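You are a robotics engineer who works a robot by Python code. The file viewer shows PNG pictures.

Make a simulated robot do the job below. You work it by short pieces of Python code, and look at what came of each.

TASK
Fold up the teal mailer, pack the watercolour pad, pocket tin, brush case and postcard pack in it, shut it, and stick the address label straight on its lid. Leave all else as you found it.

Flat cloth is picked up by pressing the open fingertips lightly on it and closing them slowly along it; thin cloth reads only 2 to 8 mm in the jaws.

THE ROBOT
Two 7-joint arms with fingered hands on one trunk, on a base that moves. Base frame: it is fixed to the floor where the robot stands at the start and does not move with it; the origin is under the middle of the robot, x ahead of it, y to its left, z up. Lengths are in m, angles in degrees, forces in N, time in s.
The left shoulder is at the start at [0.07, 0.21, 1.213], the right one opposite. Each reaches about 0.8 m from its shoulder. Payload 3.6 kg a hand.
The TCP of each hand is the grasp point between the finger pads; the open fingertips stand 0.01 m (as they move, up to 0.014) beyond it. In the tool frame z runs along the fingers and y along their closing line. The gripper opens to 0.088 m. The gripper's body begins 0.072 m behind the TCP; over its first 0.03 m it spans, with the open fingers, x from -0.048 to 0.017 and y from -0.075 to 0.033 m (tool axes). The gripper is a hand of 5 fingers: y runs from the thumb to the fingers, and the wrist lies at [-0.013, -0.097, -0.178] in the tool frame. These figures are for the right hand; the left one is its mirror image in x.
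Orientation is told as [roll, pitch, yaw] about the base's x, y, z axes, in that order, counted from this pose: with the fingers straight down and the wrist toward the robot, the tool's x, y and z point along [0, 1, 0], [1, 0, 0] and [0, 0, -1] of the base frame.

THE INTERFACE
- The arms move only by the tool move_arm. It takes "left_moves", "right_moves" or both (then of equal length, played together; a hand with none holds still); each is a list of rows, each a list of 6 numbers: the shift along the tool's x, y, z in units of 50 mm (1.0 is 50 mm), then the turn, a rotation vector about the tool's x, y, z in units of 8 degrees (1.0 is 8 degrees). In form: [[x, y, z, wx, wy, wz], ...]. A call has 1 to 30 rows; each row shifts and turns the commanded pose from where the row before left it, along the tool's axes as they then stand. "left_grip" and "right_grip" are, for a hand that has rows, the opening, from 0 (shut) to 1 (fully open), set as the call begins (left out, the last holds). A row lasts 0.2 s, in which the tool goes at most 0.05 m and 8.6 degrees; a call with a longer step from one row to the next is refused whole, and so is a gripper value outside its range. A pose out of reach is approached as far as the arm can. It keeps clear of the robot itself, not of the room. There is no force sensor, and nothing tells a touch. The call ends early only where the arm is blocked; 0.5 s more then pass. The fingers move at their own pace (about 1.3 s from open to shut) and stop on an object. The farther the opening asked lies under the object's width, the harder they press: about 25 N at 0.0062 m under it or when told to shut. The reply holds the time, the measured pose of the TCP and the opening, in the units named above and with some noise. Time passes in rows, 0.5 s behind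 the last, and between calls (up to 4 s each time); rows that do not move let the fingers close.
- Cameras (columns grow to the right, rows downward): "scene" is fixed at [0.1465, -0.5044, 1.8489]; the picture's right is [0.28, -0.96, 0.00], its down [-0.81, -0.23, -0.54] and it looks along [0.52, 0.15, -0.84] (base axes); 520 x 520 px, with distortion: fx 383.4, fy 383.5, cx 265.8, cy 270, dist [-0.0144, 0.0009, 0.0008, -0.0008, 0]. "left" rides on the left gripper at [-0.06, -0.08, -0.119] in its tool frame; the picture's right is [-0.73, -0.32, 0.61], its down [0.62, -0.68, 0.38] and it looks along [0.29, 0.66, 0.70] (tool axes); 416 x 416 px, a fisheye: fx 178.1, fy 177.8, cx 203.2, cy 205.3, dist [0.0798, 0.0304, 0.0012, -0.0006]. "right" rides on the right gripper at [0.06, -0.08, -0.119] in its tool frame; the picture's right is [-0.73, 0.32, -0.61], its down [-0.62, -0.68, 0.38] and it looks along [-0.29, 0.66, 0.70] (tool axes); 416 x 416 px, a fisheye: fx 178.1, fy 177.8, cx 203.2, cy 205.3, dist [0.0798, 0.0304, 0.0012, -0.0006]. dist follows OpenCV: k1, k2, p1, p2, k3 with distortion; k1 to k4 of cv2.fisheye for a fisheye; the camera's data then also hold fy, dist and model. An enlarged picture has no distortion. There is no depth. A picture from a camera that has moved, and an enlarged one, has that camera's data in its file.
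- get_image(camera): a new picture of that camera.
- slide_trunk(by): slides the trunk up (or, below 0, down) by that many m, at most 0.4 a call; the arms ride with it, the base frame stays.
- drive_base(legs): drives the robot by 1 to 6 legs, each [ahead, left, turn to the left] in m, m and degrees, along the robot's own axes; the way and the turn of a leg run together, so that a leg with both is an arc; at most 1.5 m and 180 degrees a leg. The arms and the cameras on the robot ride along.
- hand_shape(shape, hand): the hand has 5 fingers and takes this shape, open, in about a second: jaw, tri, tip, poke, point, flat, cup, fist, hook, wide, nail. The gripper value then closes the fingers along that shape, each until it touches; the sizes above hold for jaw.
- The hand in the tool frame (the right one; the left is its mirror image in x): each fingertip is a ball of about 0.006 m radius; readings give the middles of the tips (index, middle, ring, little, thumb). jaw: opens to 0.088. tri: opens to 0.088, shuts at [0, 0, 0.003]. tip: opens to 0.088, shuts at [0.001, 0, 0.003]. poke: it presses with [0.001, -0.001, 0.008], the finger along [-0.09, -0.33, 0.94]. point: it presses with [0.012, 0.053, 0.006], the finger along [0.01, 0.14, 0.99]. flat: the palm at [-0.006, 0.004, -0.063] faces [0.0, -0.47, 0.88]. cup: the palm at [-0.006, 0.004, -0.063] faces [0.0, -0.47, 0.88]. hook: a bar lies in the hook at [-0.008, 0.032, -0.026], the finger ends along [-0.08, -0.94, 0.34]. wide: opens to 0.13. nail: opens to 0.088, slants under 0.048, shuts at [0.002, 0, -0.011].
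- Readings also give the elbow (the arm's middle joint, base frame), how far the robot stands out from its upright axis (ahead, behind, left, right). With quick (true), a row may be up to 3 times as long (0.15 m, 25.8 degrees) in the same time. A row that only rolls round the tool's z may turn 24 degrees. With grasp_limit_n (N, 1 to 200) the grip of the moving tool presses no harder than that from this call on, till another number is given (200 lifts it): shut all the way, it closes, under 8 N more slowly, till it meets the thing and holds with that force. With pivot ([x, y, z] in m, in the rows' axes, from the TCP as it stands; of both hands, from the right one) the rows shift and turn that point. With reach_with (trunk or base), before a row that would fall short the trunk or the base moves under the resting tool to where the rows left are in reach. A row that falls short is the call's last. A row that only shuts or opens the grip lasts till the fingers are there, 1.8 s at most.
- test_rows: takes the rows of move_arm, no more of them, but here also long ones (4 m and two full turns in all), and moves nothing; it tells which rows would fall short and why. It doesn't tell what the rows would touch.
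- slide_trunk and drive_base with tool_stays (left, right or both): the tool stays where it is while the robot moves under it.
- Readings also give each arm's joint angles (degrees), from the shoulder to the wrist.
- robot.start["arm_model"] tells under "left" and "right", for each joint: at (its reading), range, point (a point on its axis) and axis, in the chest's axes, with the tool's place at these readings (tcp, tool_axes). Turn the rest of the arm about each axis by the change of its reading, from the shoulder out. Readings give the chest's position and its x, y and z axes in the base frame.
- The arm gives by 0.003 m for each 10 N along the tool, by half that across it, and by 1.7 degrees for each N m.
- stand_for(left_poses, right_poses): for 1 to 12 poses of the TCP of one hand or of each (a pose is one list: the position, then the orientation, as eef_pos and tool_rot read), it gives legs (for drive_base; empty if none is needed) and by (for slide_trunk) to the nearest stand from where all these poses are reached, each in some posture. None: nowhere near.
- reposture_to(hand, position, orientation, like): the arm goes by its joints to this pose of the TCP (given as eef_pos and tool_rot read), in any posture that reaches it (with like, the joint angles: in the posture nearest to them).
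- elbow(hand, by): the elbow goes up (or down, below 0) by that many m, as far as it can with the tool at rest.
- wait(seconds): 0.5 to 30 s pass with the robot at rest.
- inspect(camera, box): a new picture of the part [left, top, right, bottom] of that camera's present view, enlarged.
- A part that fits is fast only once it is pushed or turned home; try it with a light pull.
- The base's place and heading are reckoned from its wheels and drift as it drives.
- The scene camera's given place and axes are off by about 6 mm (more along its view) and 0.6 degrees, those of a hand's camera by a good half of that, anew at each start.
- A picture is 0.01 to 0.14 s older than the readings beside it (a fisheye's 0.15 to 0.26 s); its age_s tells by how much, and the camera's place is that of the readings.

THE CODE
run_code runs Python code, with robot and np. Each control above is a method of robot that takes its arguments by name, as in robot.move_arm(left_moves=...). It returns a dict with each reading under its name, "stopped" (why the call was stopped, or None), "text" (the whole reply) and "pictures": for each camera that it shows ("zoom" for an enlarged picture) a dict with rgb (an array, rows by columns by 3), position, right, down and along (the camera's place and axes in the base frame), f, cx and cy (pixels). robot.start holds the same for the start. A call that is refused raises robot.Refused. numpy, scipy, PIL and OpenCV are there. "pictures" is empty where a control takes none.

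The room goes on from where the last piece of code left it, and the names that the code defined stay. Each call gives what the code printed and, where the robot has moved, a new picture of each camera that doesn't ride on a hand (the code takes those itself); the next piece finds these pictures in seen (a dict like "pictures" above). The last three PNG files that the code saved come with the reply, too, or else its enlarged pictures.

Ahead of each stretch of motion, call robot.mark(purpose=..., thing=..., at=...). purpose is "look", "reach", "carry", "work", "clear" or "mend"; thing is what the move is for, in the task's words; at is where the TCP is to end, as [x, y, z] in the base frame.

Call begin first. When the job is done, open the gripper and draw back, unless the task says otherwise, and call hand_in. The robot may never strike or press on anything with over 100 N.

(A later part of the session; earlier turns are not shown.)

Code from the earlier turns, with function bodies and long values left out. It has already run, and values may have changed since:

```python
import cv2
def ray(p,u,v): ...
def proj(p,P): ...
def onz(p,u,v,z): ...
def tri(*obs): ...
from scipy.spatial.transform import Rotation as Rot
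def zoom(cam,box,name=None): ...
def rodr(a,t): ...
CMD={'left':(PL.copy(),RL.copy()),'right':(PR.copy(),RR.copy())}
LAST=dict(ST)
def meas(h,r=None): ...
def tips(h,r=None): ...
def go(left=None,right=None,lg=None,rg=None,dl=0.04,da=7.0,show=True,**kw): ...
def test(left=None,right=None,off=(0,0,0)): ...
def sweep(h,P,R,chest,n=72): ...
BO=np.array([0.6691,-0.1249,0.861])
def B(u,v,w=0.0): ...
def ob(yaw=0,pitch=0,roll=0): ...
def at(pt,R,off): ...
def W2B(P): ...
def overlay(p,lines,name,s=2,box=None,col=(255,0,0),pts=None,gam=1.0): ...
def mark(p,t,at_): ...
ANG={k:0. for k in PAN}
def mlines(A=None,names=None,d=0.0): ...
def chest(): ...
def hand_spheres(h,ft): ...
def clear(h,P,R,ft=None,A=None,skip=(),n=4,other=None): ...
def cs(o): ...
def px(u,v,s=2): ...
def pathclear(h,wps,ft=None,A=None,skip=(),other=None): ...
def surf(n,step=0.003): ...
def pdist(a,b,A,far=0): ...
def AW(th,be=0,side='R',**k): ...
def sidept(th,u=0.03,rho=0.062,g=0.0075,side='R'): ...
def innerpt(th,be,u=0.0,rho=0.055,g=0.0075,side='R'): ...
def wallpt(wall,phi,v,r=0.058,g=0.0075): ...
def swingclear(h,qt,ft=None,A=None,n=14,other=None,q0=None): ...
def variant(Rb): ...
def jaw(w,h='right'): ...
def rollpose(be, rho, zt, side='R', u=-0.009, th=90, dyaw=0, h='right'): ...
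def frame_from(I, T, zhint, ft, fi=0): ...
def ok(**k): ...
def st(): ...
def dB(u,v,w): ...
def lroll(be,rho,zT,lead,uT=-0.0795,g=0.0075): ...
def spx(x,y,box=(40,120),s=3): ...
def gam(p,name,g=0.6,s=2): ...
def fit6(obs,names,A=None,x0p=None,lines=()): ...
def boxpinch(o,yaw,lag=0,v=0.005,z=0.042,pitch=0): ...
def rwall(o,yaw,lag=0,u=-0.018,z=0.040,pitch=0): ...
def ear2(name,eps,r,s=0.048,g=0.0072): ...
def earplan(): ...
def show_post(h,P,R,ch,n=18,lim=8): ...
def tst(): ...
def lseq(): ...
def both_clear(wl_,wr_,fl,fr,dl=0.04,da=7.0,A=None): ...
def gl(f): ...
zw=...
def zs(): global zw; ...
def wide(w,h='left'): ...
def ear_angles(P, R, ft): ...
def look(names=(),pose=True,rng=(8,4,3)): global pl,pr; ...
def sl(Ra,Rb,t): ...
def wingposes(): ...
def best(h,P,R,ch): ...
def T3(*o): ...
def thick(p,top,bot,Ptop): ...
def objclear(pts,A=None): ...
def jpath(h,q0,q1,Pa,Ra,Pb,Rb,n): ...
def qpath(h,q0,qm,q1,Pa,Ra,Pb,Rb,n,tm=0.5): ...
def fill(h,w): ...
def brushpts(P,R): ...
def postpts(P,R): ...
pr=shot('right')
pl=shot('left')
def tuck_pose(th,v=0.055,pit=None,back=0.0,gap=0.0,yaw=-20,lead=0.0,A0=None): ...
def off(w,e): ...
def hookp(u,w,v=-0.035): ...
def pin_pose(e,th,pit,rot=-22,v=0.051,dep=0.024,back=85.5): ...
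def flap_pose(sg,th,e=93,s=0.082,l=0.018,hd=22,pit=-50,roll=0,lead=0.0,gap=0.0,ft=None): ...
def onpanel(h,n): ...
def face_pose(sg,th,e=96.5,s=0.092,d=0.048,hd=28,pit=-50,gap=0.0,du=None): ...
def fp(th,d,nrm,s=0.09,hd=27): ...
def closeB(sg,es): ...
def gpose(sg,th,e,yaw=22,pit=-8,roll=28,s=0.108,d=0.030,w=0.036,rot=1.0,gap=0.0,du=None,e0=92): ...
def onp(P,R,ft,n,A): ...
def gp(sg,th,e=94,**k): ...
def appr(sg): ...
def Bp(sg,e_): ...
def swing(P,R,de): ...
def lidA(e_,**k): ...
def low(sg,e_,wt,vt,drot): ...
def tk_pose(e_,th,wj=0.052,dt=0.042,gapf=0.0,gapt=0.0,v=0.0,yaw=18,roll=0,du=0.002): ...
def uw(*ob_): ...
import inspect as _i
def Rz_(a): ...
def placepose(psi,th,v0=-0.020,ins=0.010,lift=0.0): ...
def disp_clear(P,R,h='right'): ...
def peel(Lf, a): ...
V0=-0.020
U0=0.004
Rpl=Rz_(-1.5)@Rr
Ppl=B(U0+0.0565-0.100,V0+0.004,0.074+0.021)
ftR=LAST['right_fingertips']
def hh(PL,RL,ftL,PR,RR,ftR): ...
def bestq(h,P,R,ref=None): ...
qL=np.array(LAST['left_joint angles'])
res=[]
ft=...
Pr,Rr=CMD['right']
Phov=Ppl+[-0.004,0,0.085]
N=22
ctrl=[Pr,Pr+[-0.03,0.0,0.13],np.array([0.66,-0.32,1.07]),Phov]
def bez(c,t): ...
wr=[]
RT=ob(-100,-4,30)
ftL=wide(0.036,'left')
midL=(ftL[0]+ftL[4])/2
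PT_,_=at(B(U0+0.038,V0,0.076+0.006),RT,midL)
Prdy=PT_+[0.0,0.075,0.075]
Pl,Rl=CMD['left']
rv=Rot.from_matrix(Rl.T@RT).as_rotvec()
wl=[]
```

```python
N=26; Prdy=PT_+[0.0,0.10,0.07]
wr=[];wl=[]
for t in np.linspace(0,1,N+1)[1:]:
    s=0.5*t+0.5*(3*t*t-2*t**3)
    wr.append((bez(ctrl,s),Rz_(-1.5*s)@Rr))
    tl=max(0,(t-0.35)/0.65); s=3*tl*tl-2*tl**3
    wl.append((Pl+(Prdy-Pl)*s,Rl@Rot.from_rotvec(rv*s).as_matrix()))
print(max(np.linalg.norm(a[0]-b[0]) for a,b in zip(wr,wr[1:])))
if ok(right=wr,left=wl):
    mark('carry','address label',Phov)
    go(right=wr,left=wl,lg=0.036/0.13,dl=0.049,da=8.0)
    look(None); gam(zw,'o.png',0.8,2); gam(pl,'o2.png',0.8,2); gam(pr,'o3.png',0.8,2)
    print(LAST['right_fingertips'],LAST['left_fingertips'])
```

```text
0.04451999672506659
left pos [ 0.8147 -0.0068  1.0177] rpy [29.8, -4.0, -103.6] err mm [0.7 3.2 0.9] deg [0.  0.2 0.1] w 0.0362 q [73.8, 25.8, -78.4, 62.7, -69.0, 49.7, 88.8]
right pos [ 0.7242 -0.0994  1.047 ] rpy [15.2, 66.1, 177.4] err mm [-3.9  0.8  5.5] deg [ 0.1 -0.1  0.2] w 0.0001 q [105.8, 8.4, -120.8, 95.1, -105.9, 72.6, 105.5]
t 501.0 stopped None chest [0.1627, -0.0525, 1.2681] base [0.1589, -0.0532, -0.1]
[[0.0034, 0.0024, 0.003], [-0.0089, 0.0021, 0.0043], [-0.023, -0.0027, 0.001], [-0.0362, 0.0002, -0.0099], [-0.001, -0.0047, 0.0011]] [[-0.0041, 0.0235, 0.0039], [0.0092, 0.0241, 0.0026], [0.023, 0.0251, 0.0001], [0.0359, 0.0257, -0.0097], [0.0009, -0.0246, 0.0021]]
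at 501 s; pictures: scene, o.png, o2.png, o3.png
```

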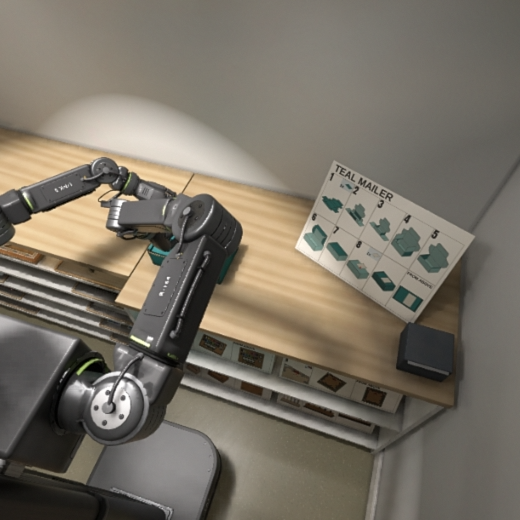

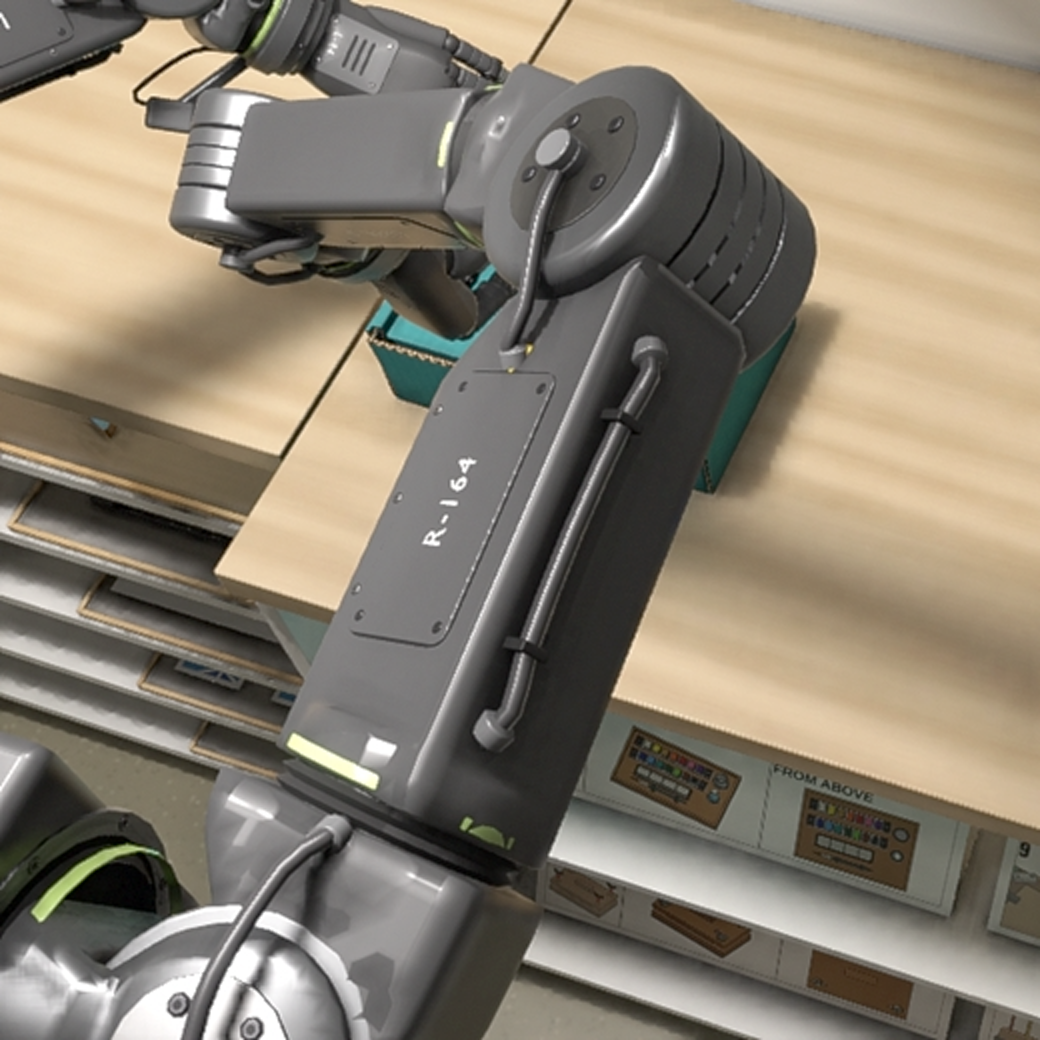

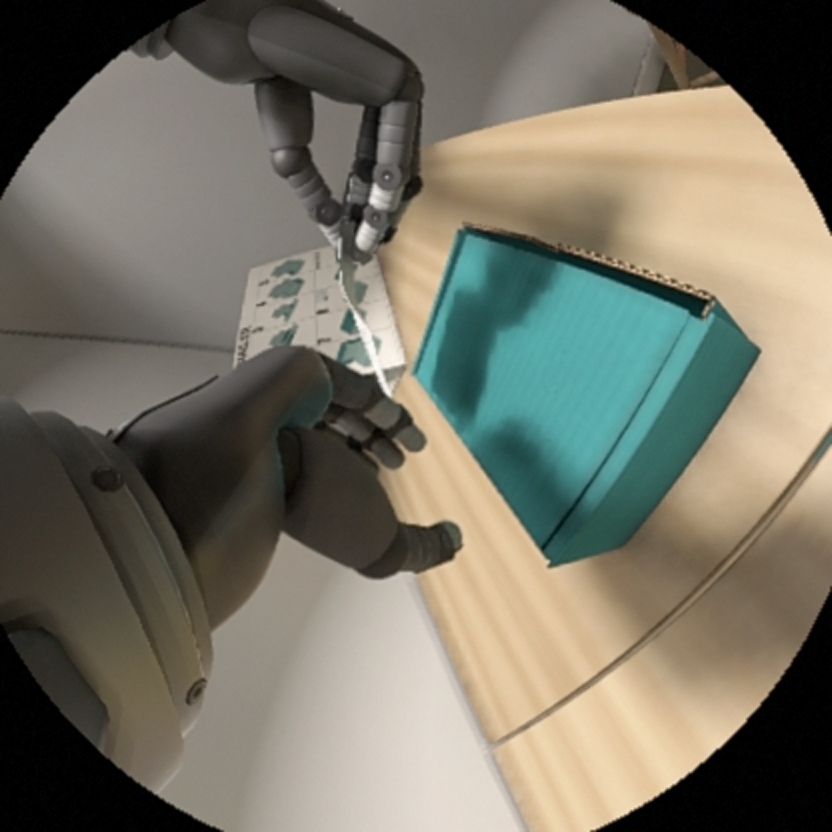

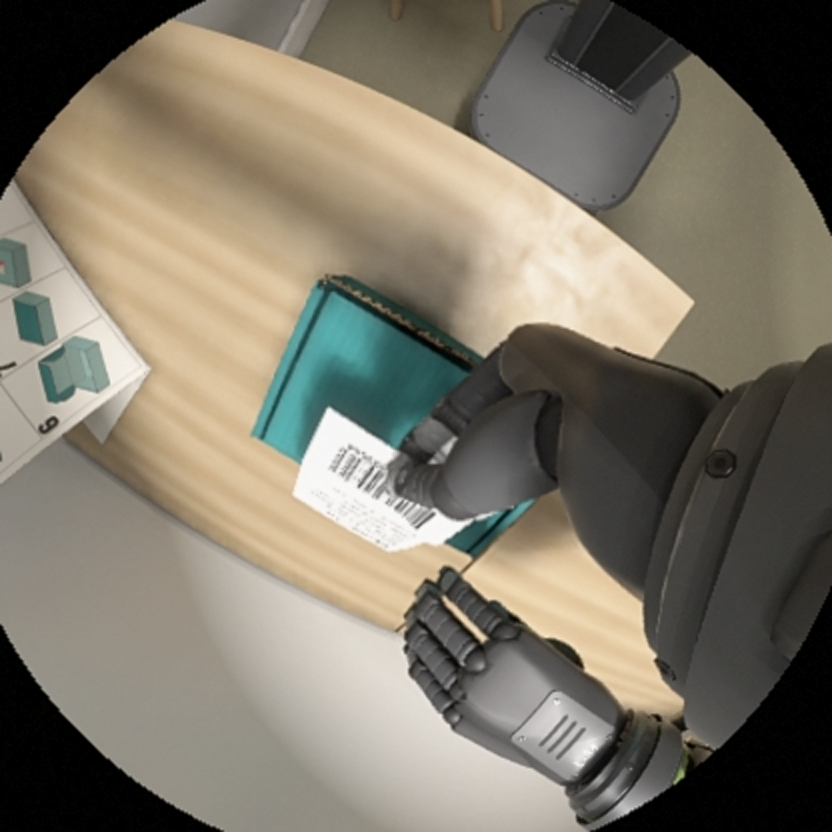

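```python
hR=zoom('right',[115,130,275,290]); gam(hR,'a.png',1.0,2)
hR2=zoom('right',[135,190,245,300]); gam(hR2,'b.png',1.4,2)
hL=zoom('left',[140,95,260,215]); gam(hL,'c.png',0.9,2)
```

```text
at 501 s; pictures: a.png, b.png, c.png
```

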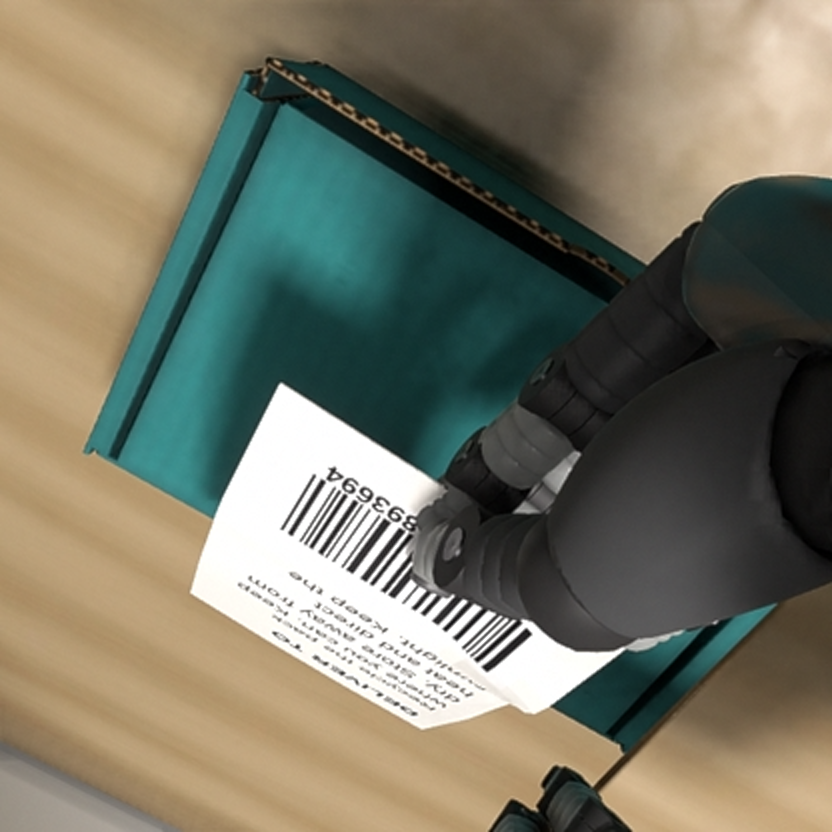

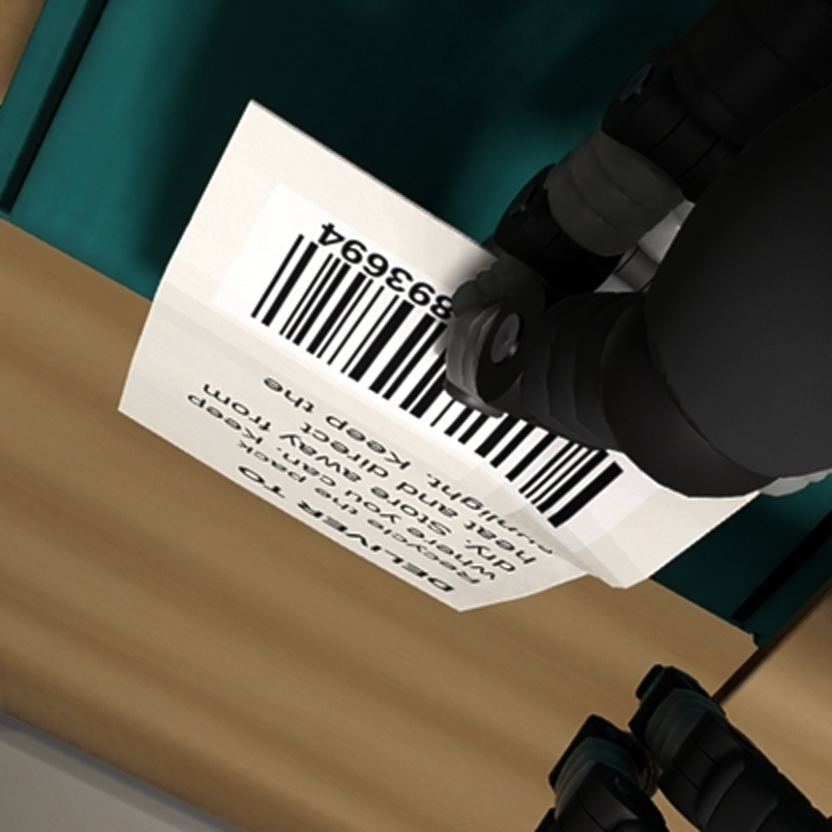

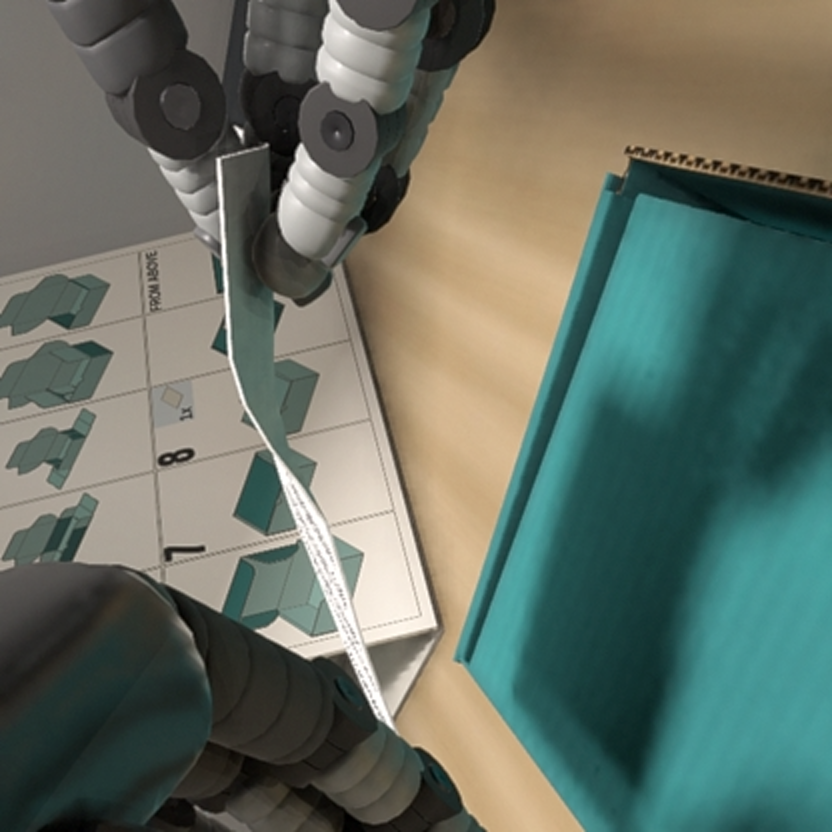

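```python
from scipy.optimize import least_squares
LL,LW=0.1135,0.076
# label coords (s from near edge, t to the left) from the flat picture
Hf=cv2.getPerspectiveTransform(np.float32([(378,204),(724,299),(693,784),(325,673)]),np.float32([(LL,LW/2),(LL,-LW/2),(0,-LW/2),(0,LW/2)]))
def lc(*p): return cv2.perspectiveTransform(np.float32([[p]]),Hf)[0,0].astype(float)
print(lc(640,613),lc(635,696),lc(608,316),lc(401,262))
def labpt(x,s,t):
    # x: pinch s0,t0,y0, yaw,pitch,roll, h1,h2 ; returns point in tool frame of right hand
    s0,t0,y0,al,ga,be,h1,h2=x
    A=np.array([[0,-1,0],[0,0,-1],[1,0,0.]])   # columns: s->z, t->-x, up->-y
    Rl=A@Rot.from_euler('ZYX',[al,ga,be],degrees=True).as_matrix()
    p=np.array([-s0,t-t0,0.]); a=0; rem=s
    for L_,h in ((LL/3,0),(LL/3,h1),(1,h2)):
        a+=np.radians(h); d=min(rem,L_); p=p+d*np.array([np.cos(a),0,-np.sin(a)]); rem-=d
        if rem<=0: break
    return np.array([0,y0,0.003])+Rl@p
def fitlab(obs,x0,P,R,sig=(0.003,0.004,0.001,10,15,5,15,15),extra=None):
    def f(x):
        r=[]
        for pic,q,(s,t) in obs:
            W=P+R@labpt(x,s,t); o,d=ray(pic,*px(*q)); v=W-o; r+=list(np.cross(v,d)/0.0004)
        r+=list((x-np.array(x0))/np.array(sig))
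        if extra: r+=list(extra(x))
        return np.array(r)
    s=least_squares(f,x0,x_scale=sig); return s.x,np.abs(s.fun[:3*len(obs)]).reshape(-1,3).max(1)*0.4
P,R=meas('right')
obs=[(hR2,(251,100),(0,-LW/2)),(hR2,(118,409),(LL,-LW/2)),(hR2,(461,610),(LL,LW/2)),(hR2,(303,236),lc(635,696)),(hR2,(254,317),lc(640,613)),(hR2,(238,470),lc(608,316)),(hR2,(448,588),lc(401,262))]
X0=[0.010,0,-0.0012,14,0,0,3,3]
XL,er=fitlab(obs,X0,P,R); print(XL.round(4),er.round(2))
def labB(x,P,R): return {n:W2B(P+R@labpt(x,s,t))*1000 for n,(s,t) in dict(FL=(LL,LW/2),FR=(LL,-LW/2),NL=(0,LW/2),NR=(0,-LW/2)).items()}
c=labB(XL,P,R); print({k:np.round(v,1).tolist() for k,v in c.items()})
c={k:np.ravel(v) for k,v in c.items()}
print('far edge yaw',np.degrees(np.arctan2(-(c['FL']-c['FR'])[0],(c['FL']-c['FR'])[1])))
for n,q,w_ in (('lid front right',(283,103),0.073),('lid back right',(118,459),0.076),('lid back left',(608,739),0.076),('ridge far right',(84,452),0.078)):
    print(n,(W2B(onz(hR,*px(*q),BO[2]+w_))*1000).round(1))
ln=[[P+R@labpt(XL,s,t) for s in np.linspace(0,LL,4)] for t in (LW/2,-LW/2)]
pts=np.array(ln).reshape(-1,3)
overlay(hL,mlines(ANG),'a.png',2,pts=pts); overlay(hR,mlines(ANG),'b.png',2,pts=pts)
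```

```text
[ 0.0342 -0.025 ] [ 0.0154 -0.0252] [ 0.1015 -0.0137] [0.1007 0.0316]
[  0.0121   0.0002  -0.0001  14.3911 -10.6173   1.9062  13.3666   9.1013] [0.3  0.15 0.06 0.21 0.1  0.36 0.56]
{'FL': [44.8, 22.5, 140.4], 'FR': [44.8, -53.5, 138.4], 'NL': [-56.5, 21.2, 188.2], 'NR': [-56.5, -54.7, 186.1]}
far edge yaw -0.02704099508636834
lid front right [ -68.3 -103.2   73. ]
lid back right [  70.2 -101.9   76. ]
lid back left [ 70.7 106.1  76. ]
ridge far right [  73.2 -112.8   78. ]
at 501 s; pictures: a.png, b.png
```

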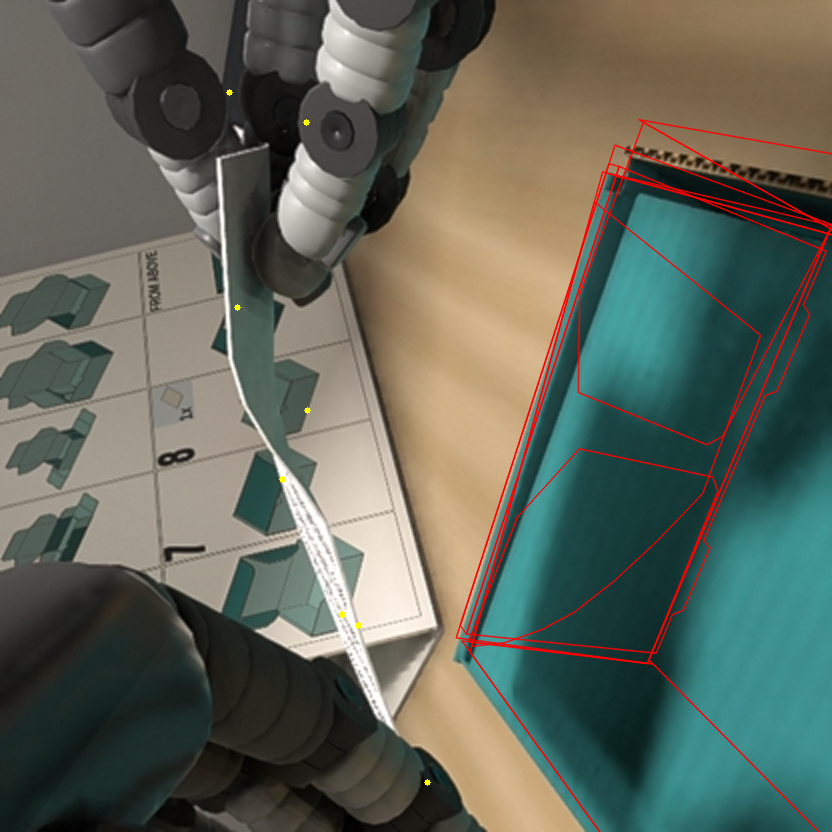

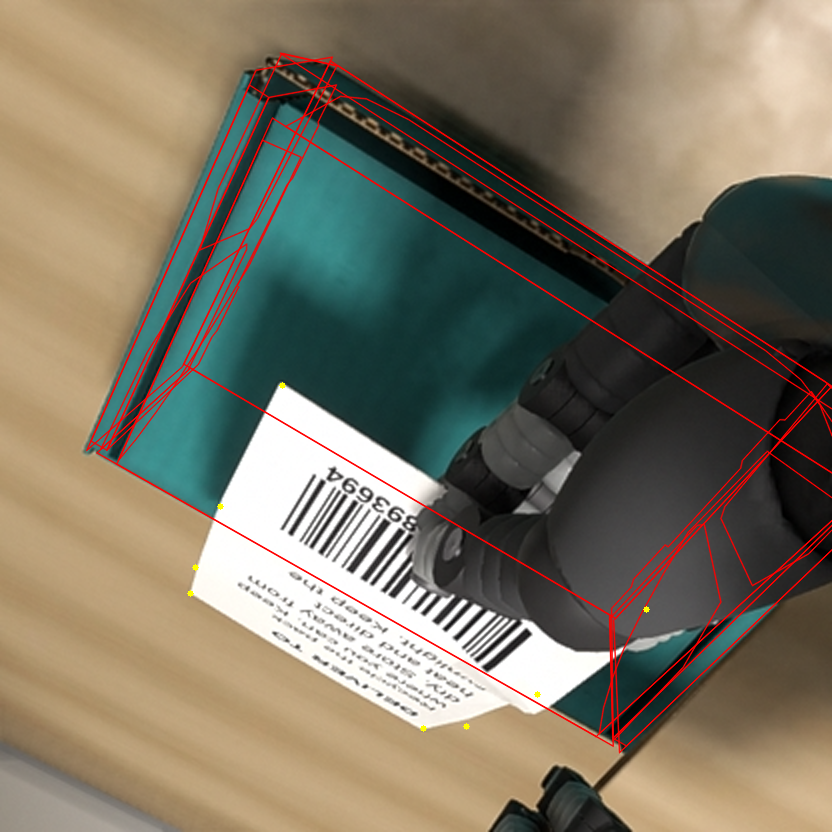

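```python
P,R=CMD['right']
d=dB(0.0132,-0.0025,-0.056)
w=[(P+d*[0.8,0.8,0.55],R,0.02),(P+d*[1,1,0.88],R,0.02),(P+d,R,0.02)]
if ok(right=w):
    mark('carry','address label',meas('right')[0]+d)
    go(right=w)
    hR=zoom('right',[95,130,275,310]); gam(hR,'a.png',1.0,2)
    hR2=zoom('right',[135,190,245,300]); gam(hR2,'b.png',1.4,2)
    hL=zoom('left',[170,95,310,235]); gam(hL,'c.png',0.9,2)
```

```text
right pos [ 0.7358 -0.1034  0.9894] rpy [15.2, 66.1, 177.4] err mm [-5.3  0.1  3.9] deg [ 0.1 -0.1  0.2] w 0.0001 q [98.8, 6.6, -124.0, 89.2, -111.3, 68.7, 106.2]
t 502.3 stopped None chest [0.1627, -0.0525, 1.2681] base [0.1589, -0.0532, -0.1]
at 502 s; pictures: scene, a.png, b.png, c.png
```

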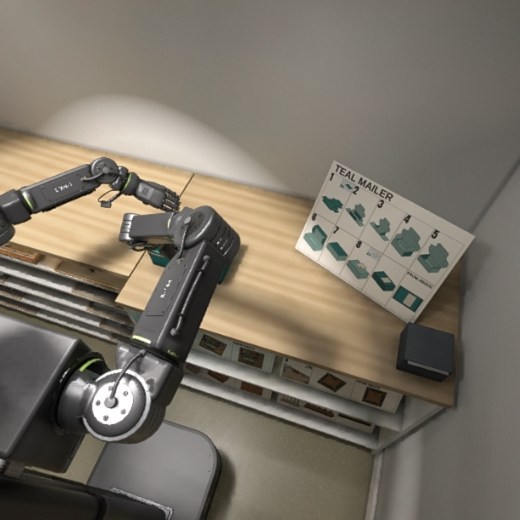

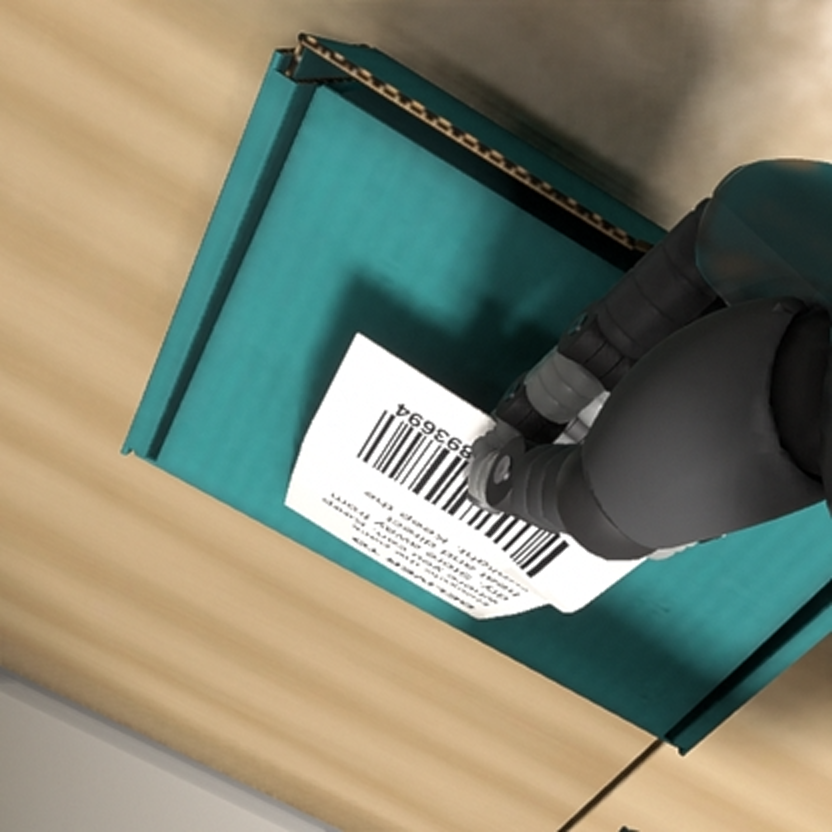

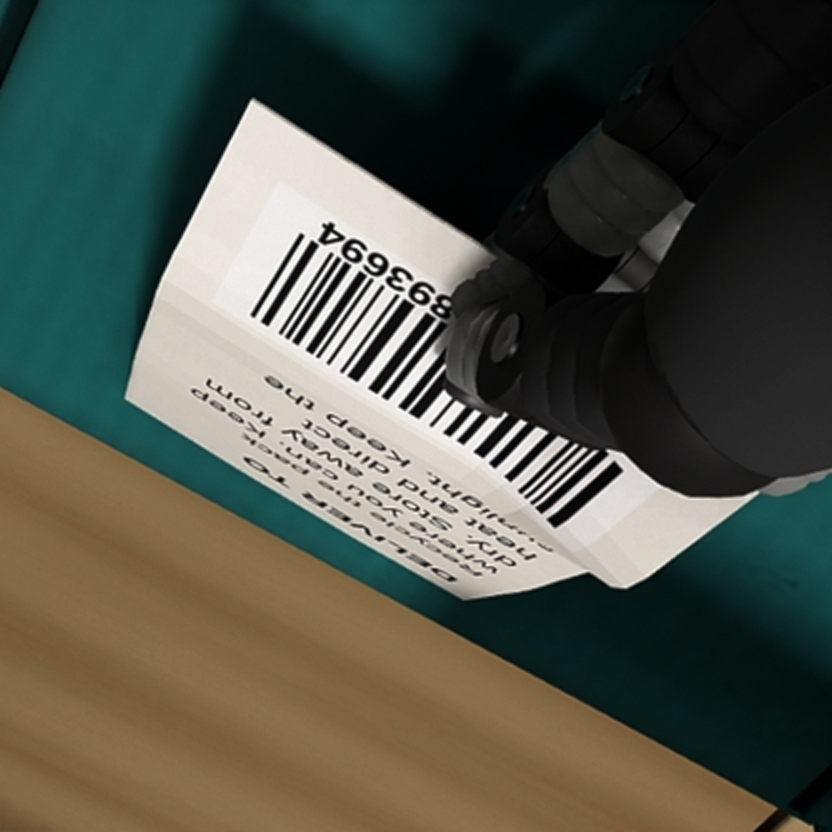

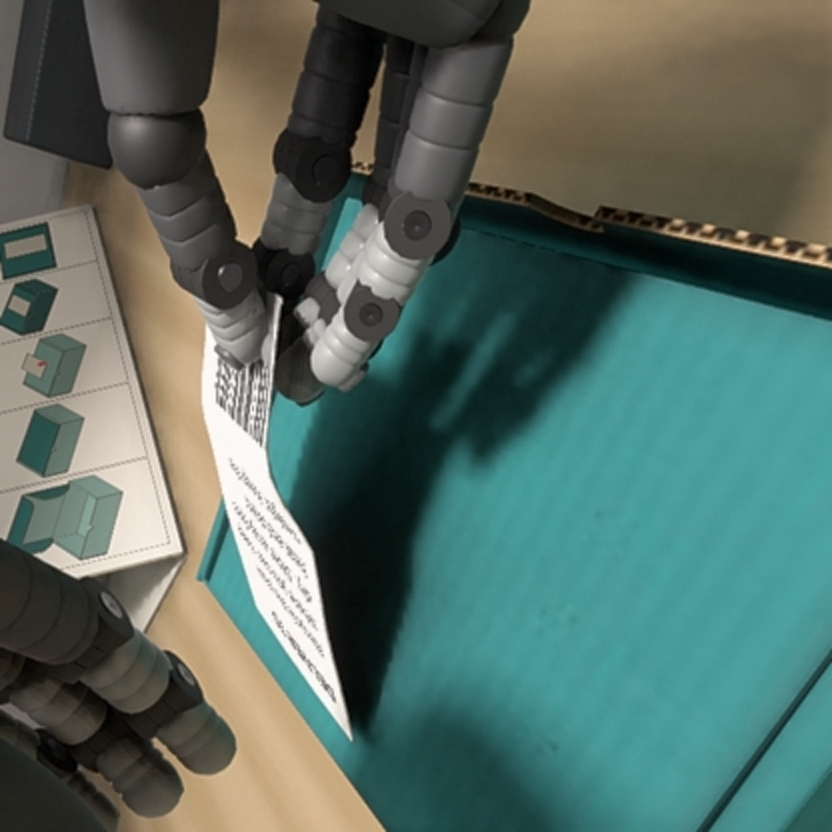

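```python
P,R=meas('right')
obs=[(hR2,(252,99),(0,-LW/2)),(hR2,(125,398),(LL,-LW/2)),(hR2,(467,599),(LL,LW/2)),(hR2,(303,235),lc(635,696)),(hR2,(254,316),lc(640,613)),(hR2,(244,461),lc(608,316)),(hR2,(453,579),lc(401,262))]
XL,er=fitlab(obs,XL,P,R); print(XL.round(4),er.round(2))
c={k:np.ravel(v) for k,v in labB(XL,P,R).items()}; print({k:np.round(v,1).tolist() for k,v in c.items()})
print('far edge yaw',np.degrees(np.arctan2(-(c['FL']-c['FR'])[0],(c['FL']-c['FR'])[1])))
for n,q,w_ in (('lid front right',(318,87),0.073),('lid back right',(157,458),0.076),('lid back left',(666,737),0.076),('ridge far right',(122,452),0.078)):
    print(n,(W2B(onz(hR,*px(*q),BO[2]+w_))*1000).round(1))
for n,a,b in (('FL',(hR2,px(467,599)),(hL,px(352,741))),('FR',(hR2,px(125,398)),(hL,px(257,603))),('ridge',(hR,px(122,452)),(hL,px(198,579)))):
    Q,e_=tri((a[0],)+a[1],(b[0],)+b[1]); print(n,(W2B(Q)*1000).round(1),np.round(np.array(e_)*1000,1))
print('TCP',(W2B(P)*1000).round(1))
```

```text
[  0.0123   0.0003  -0.      14.5895 -11.6349   1.9364  15.236   10.7721] [0.3  0.19 0.19 0.24 0.08 0.31 0.42]
{'FL': [55.2, 19.5, 81.5], 'FR': [55.4, -56.4, 79.4], 'NL': [-45.0, 17.8, 130.5], 'NR': [-44.8, -58.2, 128.3]}
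far edge yaw 0.1809198598756152
lid front right [ -68.9 -102.9   73. ]
lid back right [  68.4 -101.4   76. ]
lid back left [ 67.5 106.   76. ]
ridge far right [  71.6 -111.9   78. ]
FL [60.5 21.  79.3] [2. 2.]
FR [ 60.3 -57.   76.4] [1.6 1.6]
ridge [  81.  -114.9   71.6] [1.7 1.7]
TCP [-35.6 -19.  127.9]
at 502 s; pictures: none, as the robot has not moved
```

```python
Pm,Rm=meas('right'); P,R=CMD['right']; e=Pm-P
vv=dB(0,1,0)
def rp(u,h,dp): return (B(u/1000,-0.019,0.076+h/1000)-e,rodr(vv,np.radians(dp))@R)
wr=[rp(-34.4,46.5,0),rp(-37.5,41,0.5),rp(-41.0,34,2),rp(-43.2,28,4),rp(-44.4,23.5,6)]
ftR=LAST['right_fingertips']
print(cs(clear('right',wr[-1][0]+e,wr[-1][1],ftR)))
eL=meas('left')[0]-CMD['left'][0]
ftL=np.array(LAST['left_fingertips']); midL=(ftL[0]+ftL[4])/2
PT_,_=at(B(0.039,-0.019,0.076+0.006),RT,midL)
Pl=CMD['left'][0]; Pov=PT_+[0,0,0.024]-eL
wl=[(Pl+(Pov-Pl)*np.array([s,s,s*s]),RT) for s in (0.12,0.38,0.67,0.9,1.0)]
print([hh(a[0]+eL,a[1],ftL,b[0]+e,b[1],ftR) for a,b in zip(wl,wr)][-1], hh(PT_,RT,ftL,wr[-1][0]+e,wr[-1][1],ftR))
if ok(right=wr,left=wl+[(PT_-eL,RT)]):
    mark('carry','address label',wr[-1][0]+e)
    go(right=wr,left=wl)
    hR=zoom('right',[95,130,275,310]); gam(hR,'a.png',1.0,2)
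    hR2=zoom('right',[125,190,255,320]); gam(hR2,'b.png',1.2,2)
    hL=zoom('left',[150,100,310,260]); gam(hL,'c.png',0.8,2)
```

```text
lid/mid6:5 tuck/mid3:5 front/mid1:15 dustL/palm:72
(np.float64(0.02848924235753946), 'wrist', 'wrist') (np.float64(0.03136779455543547), 'wrist', 'wrist')
left pos [ 0.8104 -0.1079  0.9713] rpy [29.8, -4.0, -103.6] err mm [1.  4.  1.3] deg [0.  0.2 0.1] w 0.0362 q [71.4, 10.6, -81.7, 52.0, -72.6, 42.7, 91.2]
right pos [ 0.7295 -0.1023  0.9597] rpy [14.3, 60.0, 176.8] err mm [-2.8  0.7  2.6] deg [ 0.4 -0.   0.4] w 0.0001 q [96.1, 5.9, -124.3, 85.4, -105.9, 66.8, 101.1]
t 504.6 stopped None chest [0.1635, -0.0529, 1.2662] base [0.1589, -0.0532, -0.1]
at 505 s; pictures: scene, a.png, b.png, c.png
```

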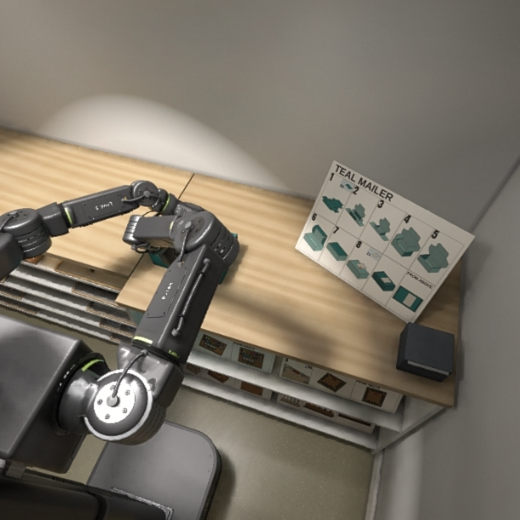

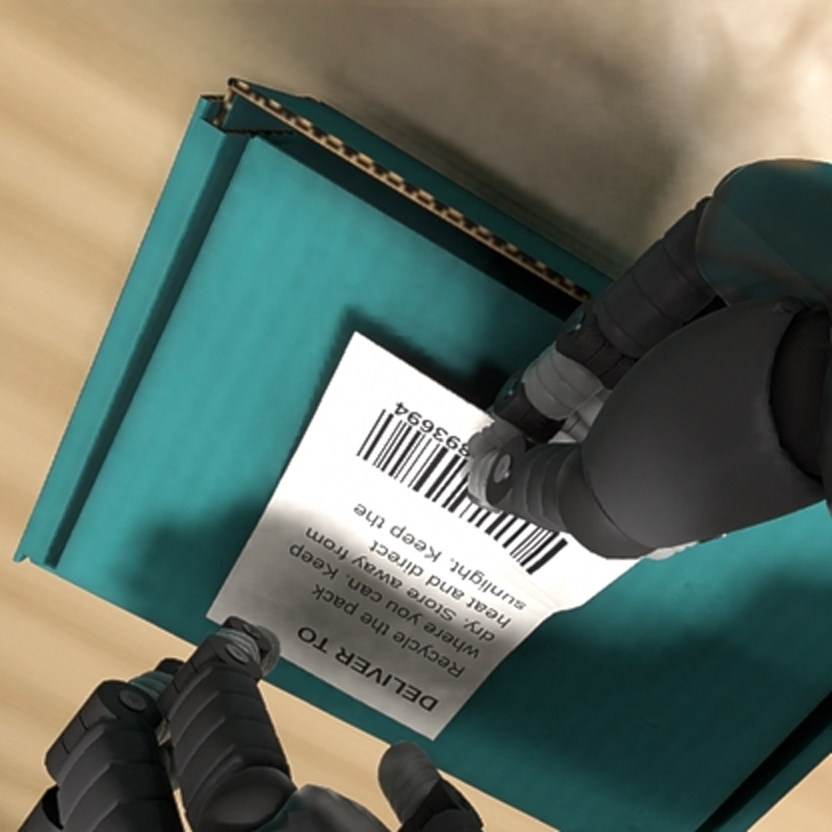

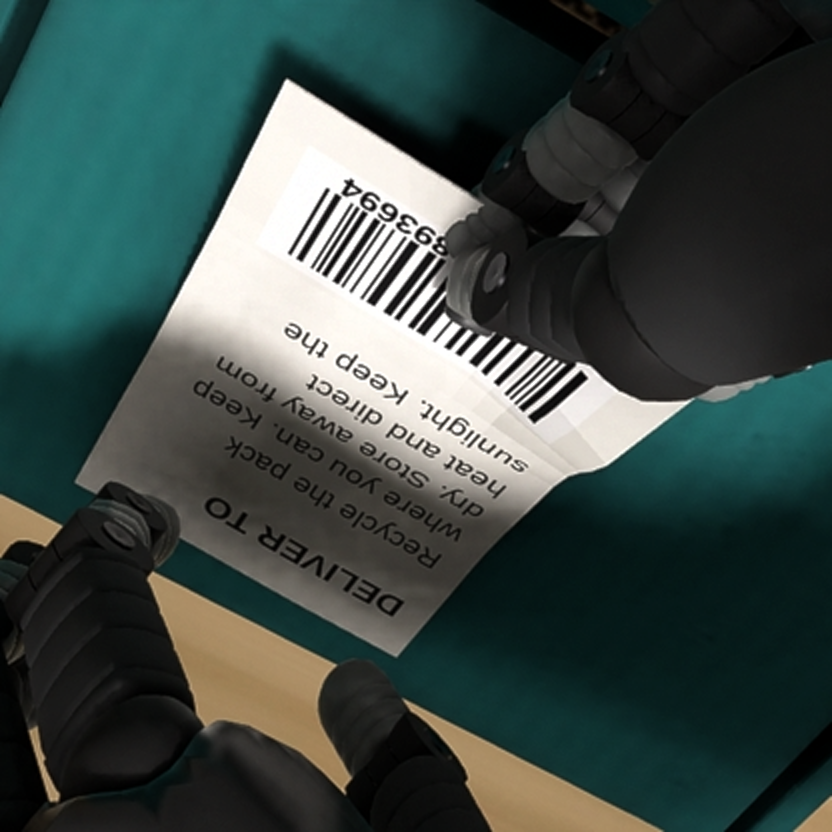

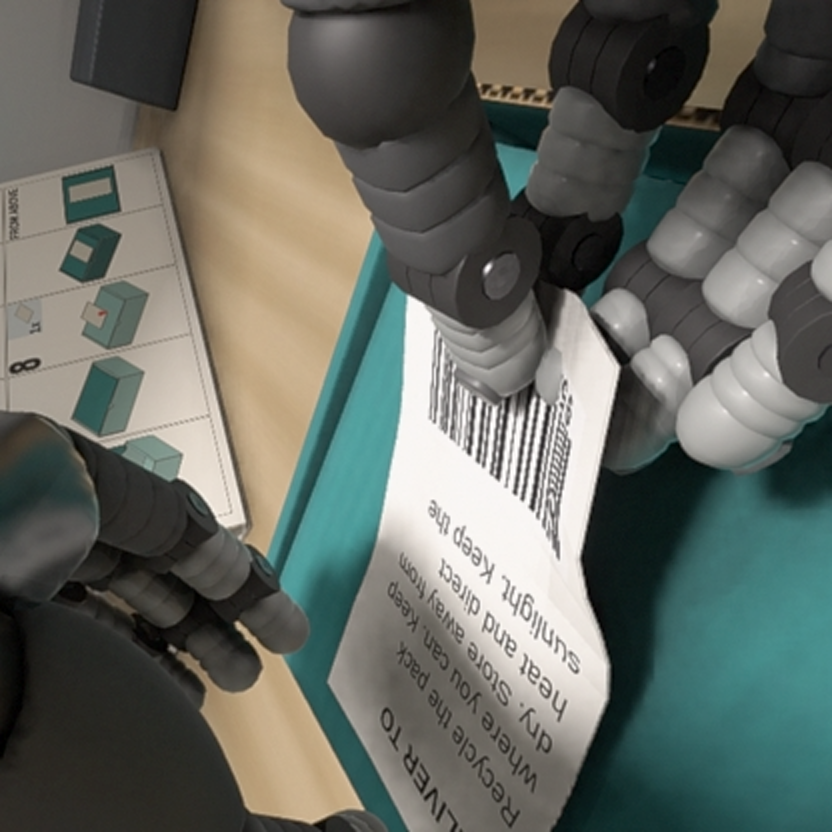

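```python
def onl(p,q,w_=0.076): return np.ravel(W2B(onz(p,*px(*q),BO[2]+w_)))*1000
FRb,FLb=onl(hR2,(76,484),0.0765),onl(hR2,(398,658),0.0765); print(FRb.round(1),FLb.round(1),'w',np.linalg.norm(FRb-FLb),'yaw',np.degrees(np.arctan2(-(FLb-FRb)[0],(FLb-FRb)[1])))
h1,h2=onl(hR2,(0,497)),onl(hR2,(660,829)); print(h1.round(1),h2.round(1),'hinge yaw',np.degrees(np.arctan2(-(h2-h1)[0],(h2-h1)[1])))
print('lid FR',onl(hR,(252,137),0.073).round(1),'BR',onl(hR,(55,570)).round(1))
print('left tips',(W2B(tips('left'))*1000).round(1))
print('right tips',(W2B(tips('right'))*1000).round(1))
TL=tips('left'); print((np.array(proj(hR2,TL[[0,4]]))*2).round())
for n,a,b in (('idx',(hR2,px(145,525)),(hL,px(283,625))),('FR',(hR2,px(76,484)),(hL,px(329,683)))):
    Q,e_=tri((a[0],)+a[1],(b[0],)+b[1]); print(n,(W2B(Q)*1000).round(1),np.round(np.array(e_)*1000,1))
print('idx by right cam',onl(hR2,(145,525),W2B(TL).reshape(-1,3)[0,2]).round(1),'thumb',onl(hR2,(358,700),W2B(TL).reshape(-1,3)[4,2]).round(1))
```

```text
[ 61.  -57.4  76.5] [62.3 19.5 76.5] w 76.94745822468705 yaw -0.9942056308933517
[ 74.2 -69.6  76. ] [71.8 93.3 76. ] hinge yaw 0.8581275679862026
lid FR [ -67.8 -102.9   73. ] BR [  72.1 -101.5   76. ]
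left tips [[ 33.5 -41.8 106. ]
 [ 44.2 -43.7 113.8]
 [ 54.7 -45.9 122.9]
 [ 61.  -46.5 137.8]
 [ 45.1   5.2 106.7]]
right tips [[-41.1 -23.6  96. ]
 [-37.6 -10.7  93.2]
 [-35.1   3.8  97.2]
 [-43.   19.2  98.4]
 [-38.5 -17.6 101.6]]
[[136. 544.]
 [345. 712.]]
idx [ 36.4 -42.  100.1] [0.6 0.6]
FR [ 67.3 -57.8  70.9] [0. 0.]
idx by right cam [ 28.9 -42.3 106. ] thumb [ 41.1   5.6 106.7]
at 505 s; pictures: none, as the robot has not moved
```

```python
from scipy.ndimage import map_coordinates, gaussian_filter
def edgepts(p,a,b,ch=(1,0,0),half=5,n=25):
    im=gaussian_filter(np.asarray(p['rgb']).astype(float)@np.array(ch,float),0.6)
    a=np.array(px(*a)); b=np.array(px(*b)); d=(b-a)/np.linalg.norm(b-a); nn=np.array([-d[1],d[0]]); out=[]
    ts=np.arange(-half,half+0.01,0.1)
    for s in np.linspace(0,1,n):
        c=a+(b-a)*s; pr_=map_coordinates(im,[(c[1]+ts*nn[1]),(c[0]+ts*nn[0])],order=1,mode='nearest')
        g=np.abs(np.gradient(pr_)); k=g.argmax(); m=np.abs(ts-ts[k])<1.5
        out.append(c+nn*(ts[m]*g[m]).sum()/g[m].sum())
    return np.array(out)
def edgeB(p,a,b,w_=0.076,**k):
    E=edgepts(p,a,b,**k); Q=np.array([np.ravel(W2B(onz(p,u,v,BO[2]+w_)))[:2] for u,v in E])*1000
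    for it in range(2):
        c=Q.mean(0); dd=np.linalg.svd(Q-c)[2][0]; r=(Q-c)@np.array([-dd[1],dd[0]]); Q2=Q[np.abs(r)<max(2*r.std(),0.05)]
        if it==0: Q=Q2
    ang=(np.degrees(np.arctan2(dd[1],dd[0]))+45)%90-45
    return c.round(1),round(ang,2),round(r.std(),2),round(np.ptp((Q-c)@dd),1)
print('far edge',edgeB(hR2,(185,543),(388,652),0.0765))
print('hinge L',edgeB(hR2,(390,680),(650,822)))
print('hinge R',edgeB(hR,(62,574),(192,643)))
print('hinge mid',edgeB(hR2,(175,580),(320,655)))
print('label right edge far',edgeB(hR2,(82,472),(135,375),0.0765))
print('lid front',edgeB(hR,(300,165),(540,305),0.073,ch=(0,1,0)))
print('lid right',edgeB(hR,(240,158),(70,540),0.0745,ch=(0,1,0),half=3))
gam(hR2,'a.png',0.55,2)
```

```text
far edge (array([61.8, -7.8]), np.float64(-1.81), np.float64(0.11), np.float64(49.2))
hinge L (array([72. , 57.1]), np.float64(0.17), np.float64(0.25), np.float64(66.0))
hinge R (array([ 73.4, -79.6]), np.float64(0.73), np.float64(0.06), np.float64(41.8))
hinge mid (array([ 72.7, -12.1]), np.float64(0.45), np.float64(0.04), np.float64(35.2))
label right edge far (array([ 43.3, -58.2]), np.float64(0.51), np.float64(0.02), np.float64(27.8))
lid front (array([-69.1, -56.6]), np.float64(0.71), np.float64(0.02), np.float64(58.8))
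lid right (array([  -2.7, -102.4]), np.float64(0.14), np.float64(0.07), np.float64(119.6))
at 505 s; pictures: a.png
```

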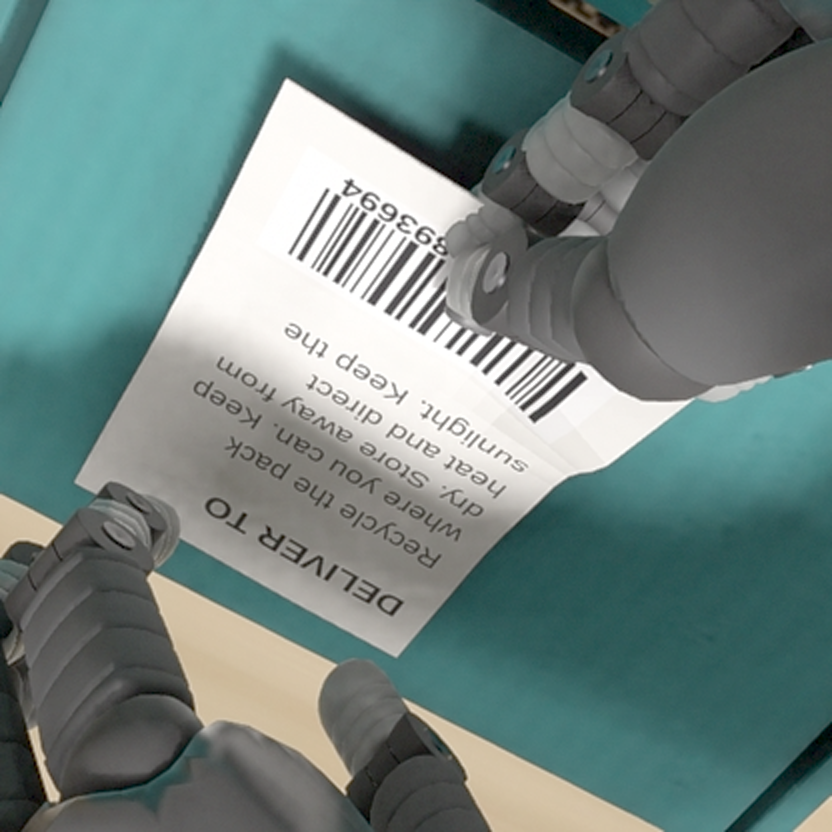

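```python
P,R=CMD['left']
wl=[(P+dB(0.002,0,-0.011),R),(P+dB(0.003,0,-0.019),R),(P+dB(0.003,0,-0.0235),R),(P+dB(0.003,0,-0.0265),R)]
if ok(left=wl):
    mark('work','address label',wl[-1][0])
    go(left=wl)
    print('left tips',(W2B(tips('left'))*1000).round(1),LAST['left_fingertips'])
    hR=zoom('right',[95,130,275,310]); gam(hR,'a.png',0.7,2)
    hL=zoom('left',[150,100,310,260]); gam(hL,'c.png',0.8,2)
```

```text
left pos [ 0.8142 -0.1089  0.9486] rpy [29.9, -3.9, -103.5] err mm [1.8 3.2 5.1] deg [0.1 0.1 0.2] w 0.036 q [69.2, 7.8, -80.5, 46.0, -71.4, 42.7, 85.8]
t 505.8 stopped None chest [0.1619, -0.0527, 1.2665] base [0.1589, -0.0532, -0.1]
left tips [[ 37.4 -42.5  83.3]
 [ 48.1 -44.4  91.1]
 [ 58.6 -46.6 100.2]
 [ 64.9 -47.3 115.1]
 [ 49.9   3.6  84.4]] [[-0.0041, 0.0235, 0.0039], [0.0092, 0.0241, 0.0026], [0.023, 0.0251, 0.0001], [0.0359, 0.0257, -0.0097], [0.002, -0.0239, 0.0024]]
at 506 s; pictures: scene, a.png, c.png
```

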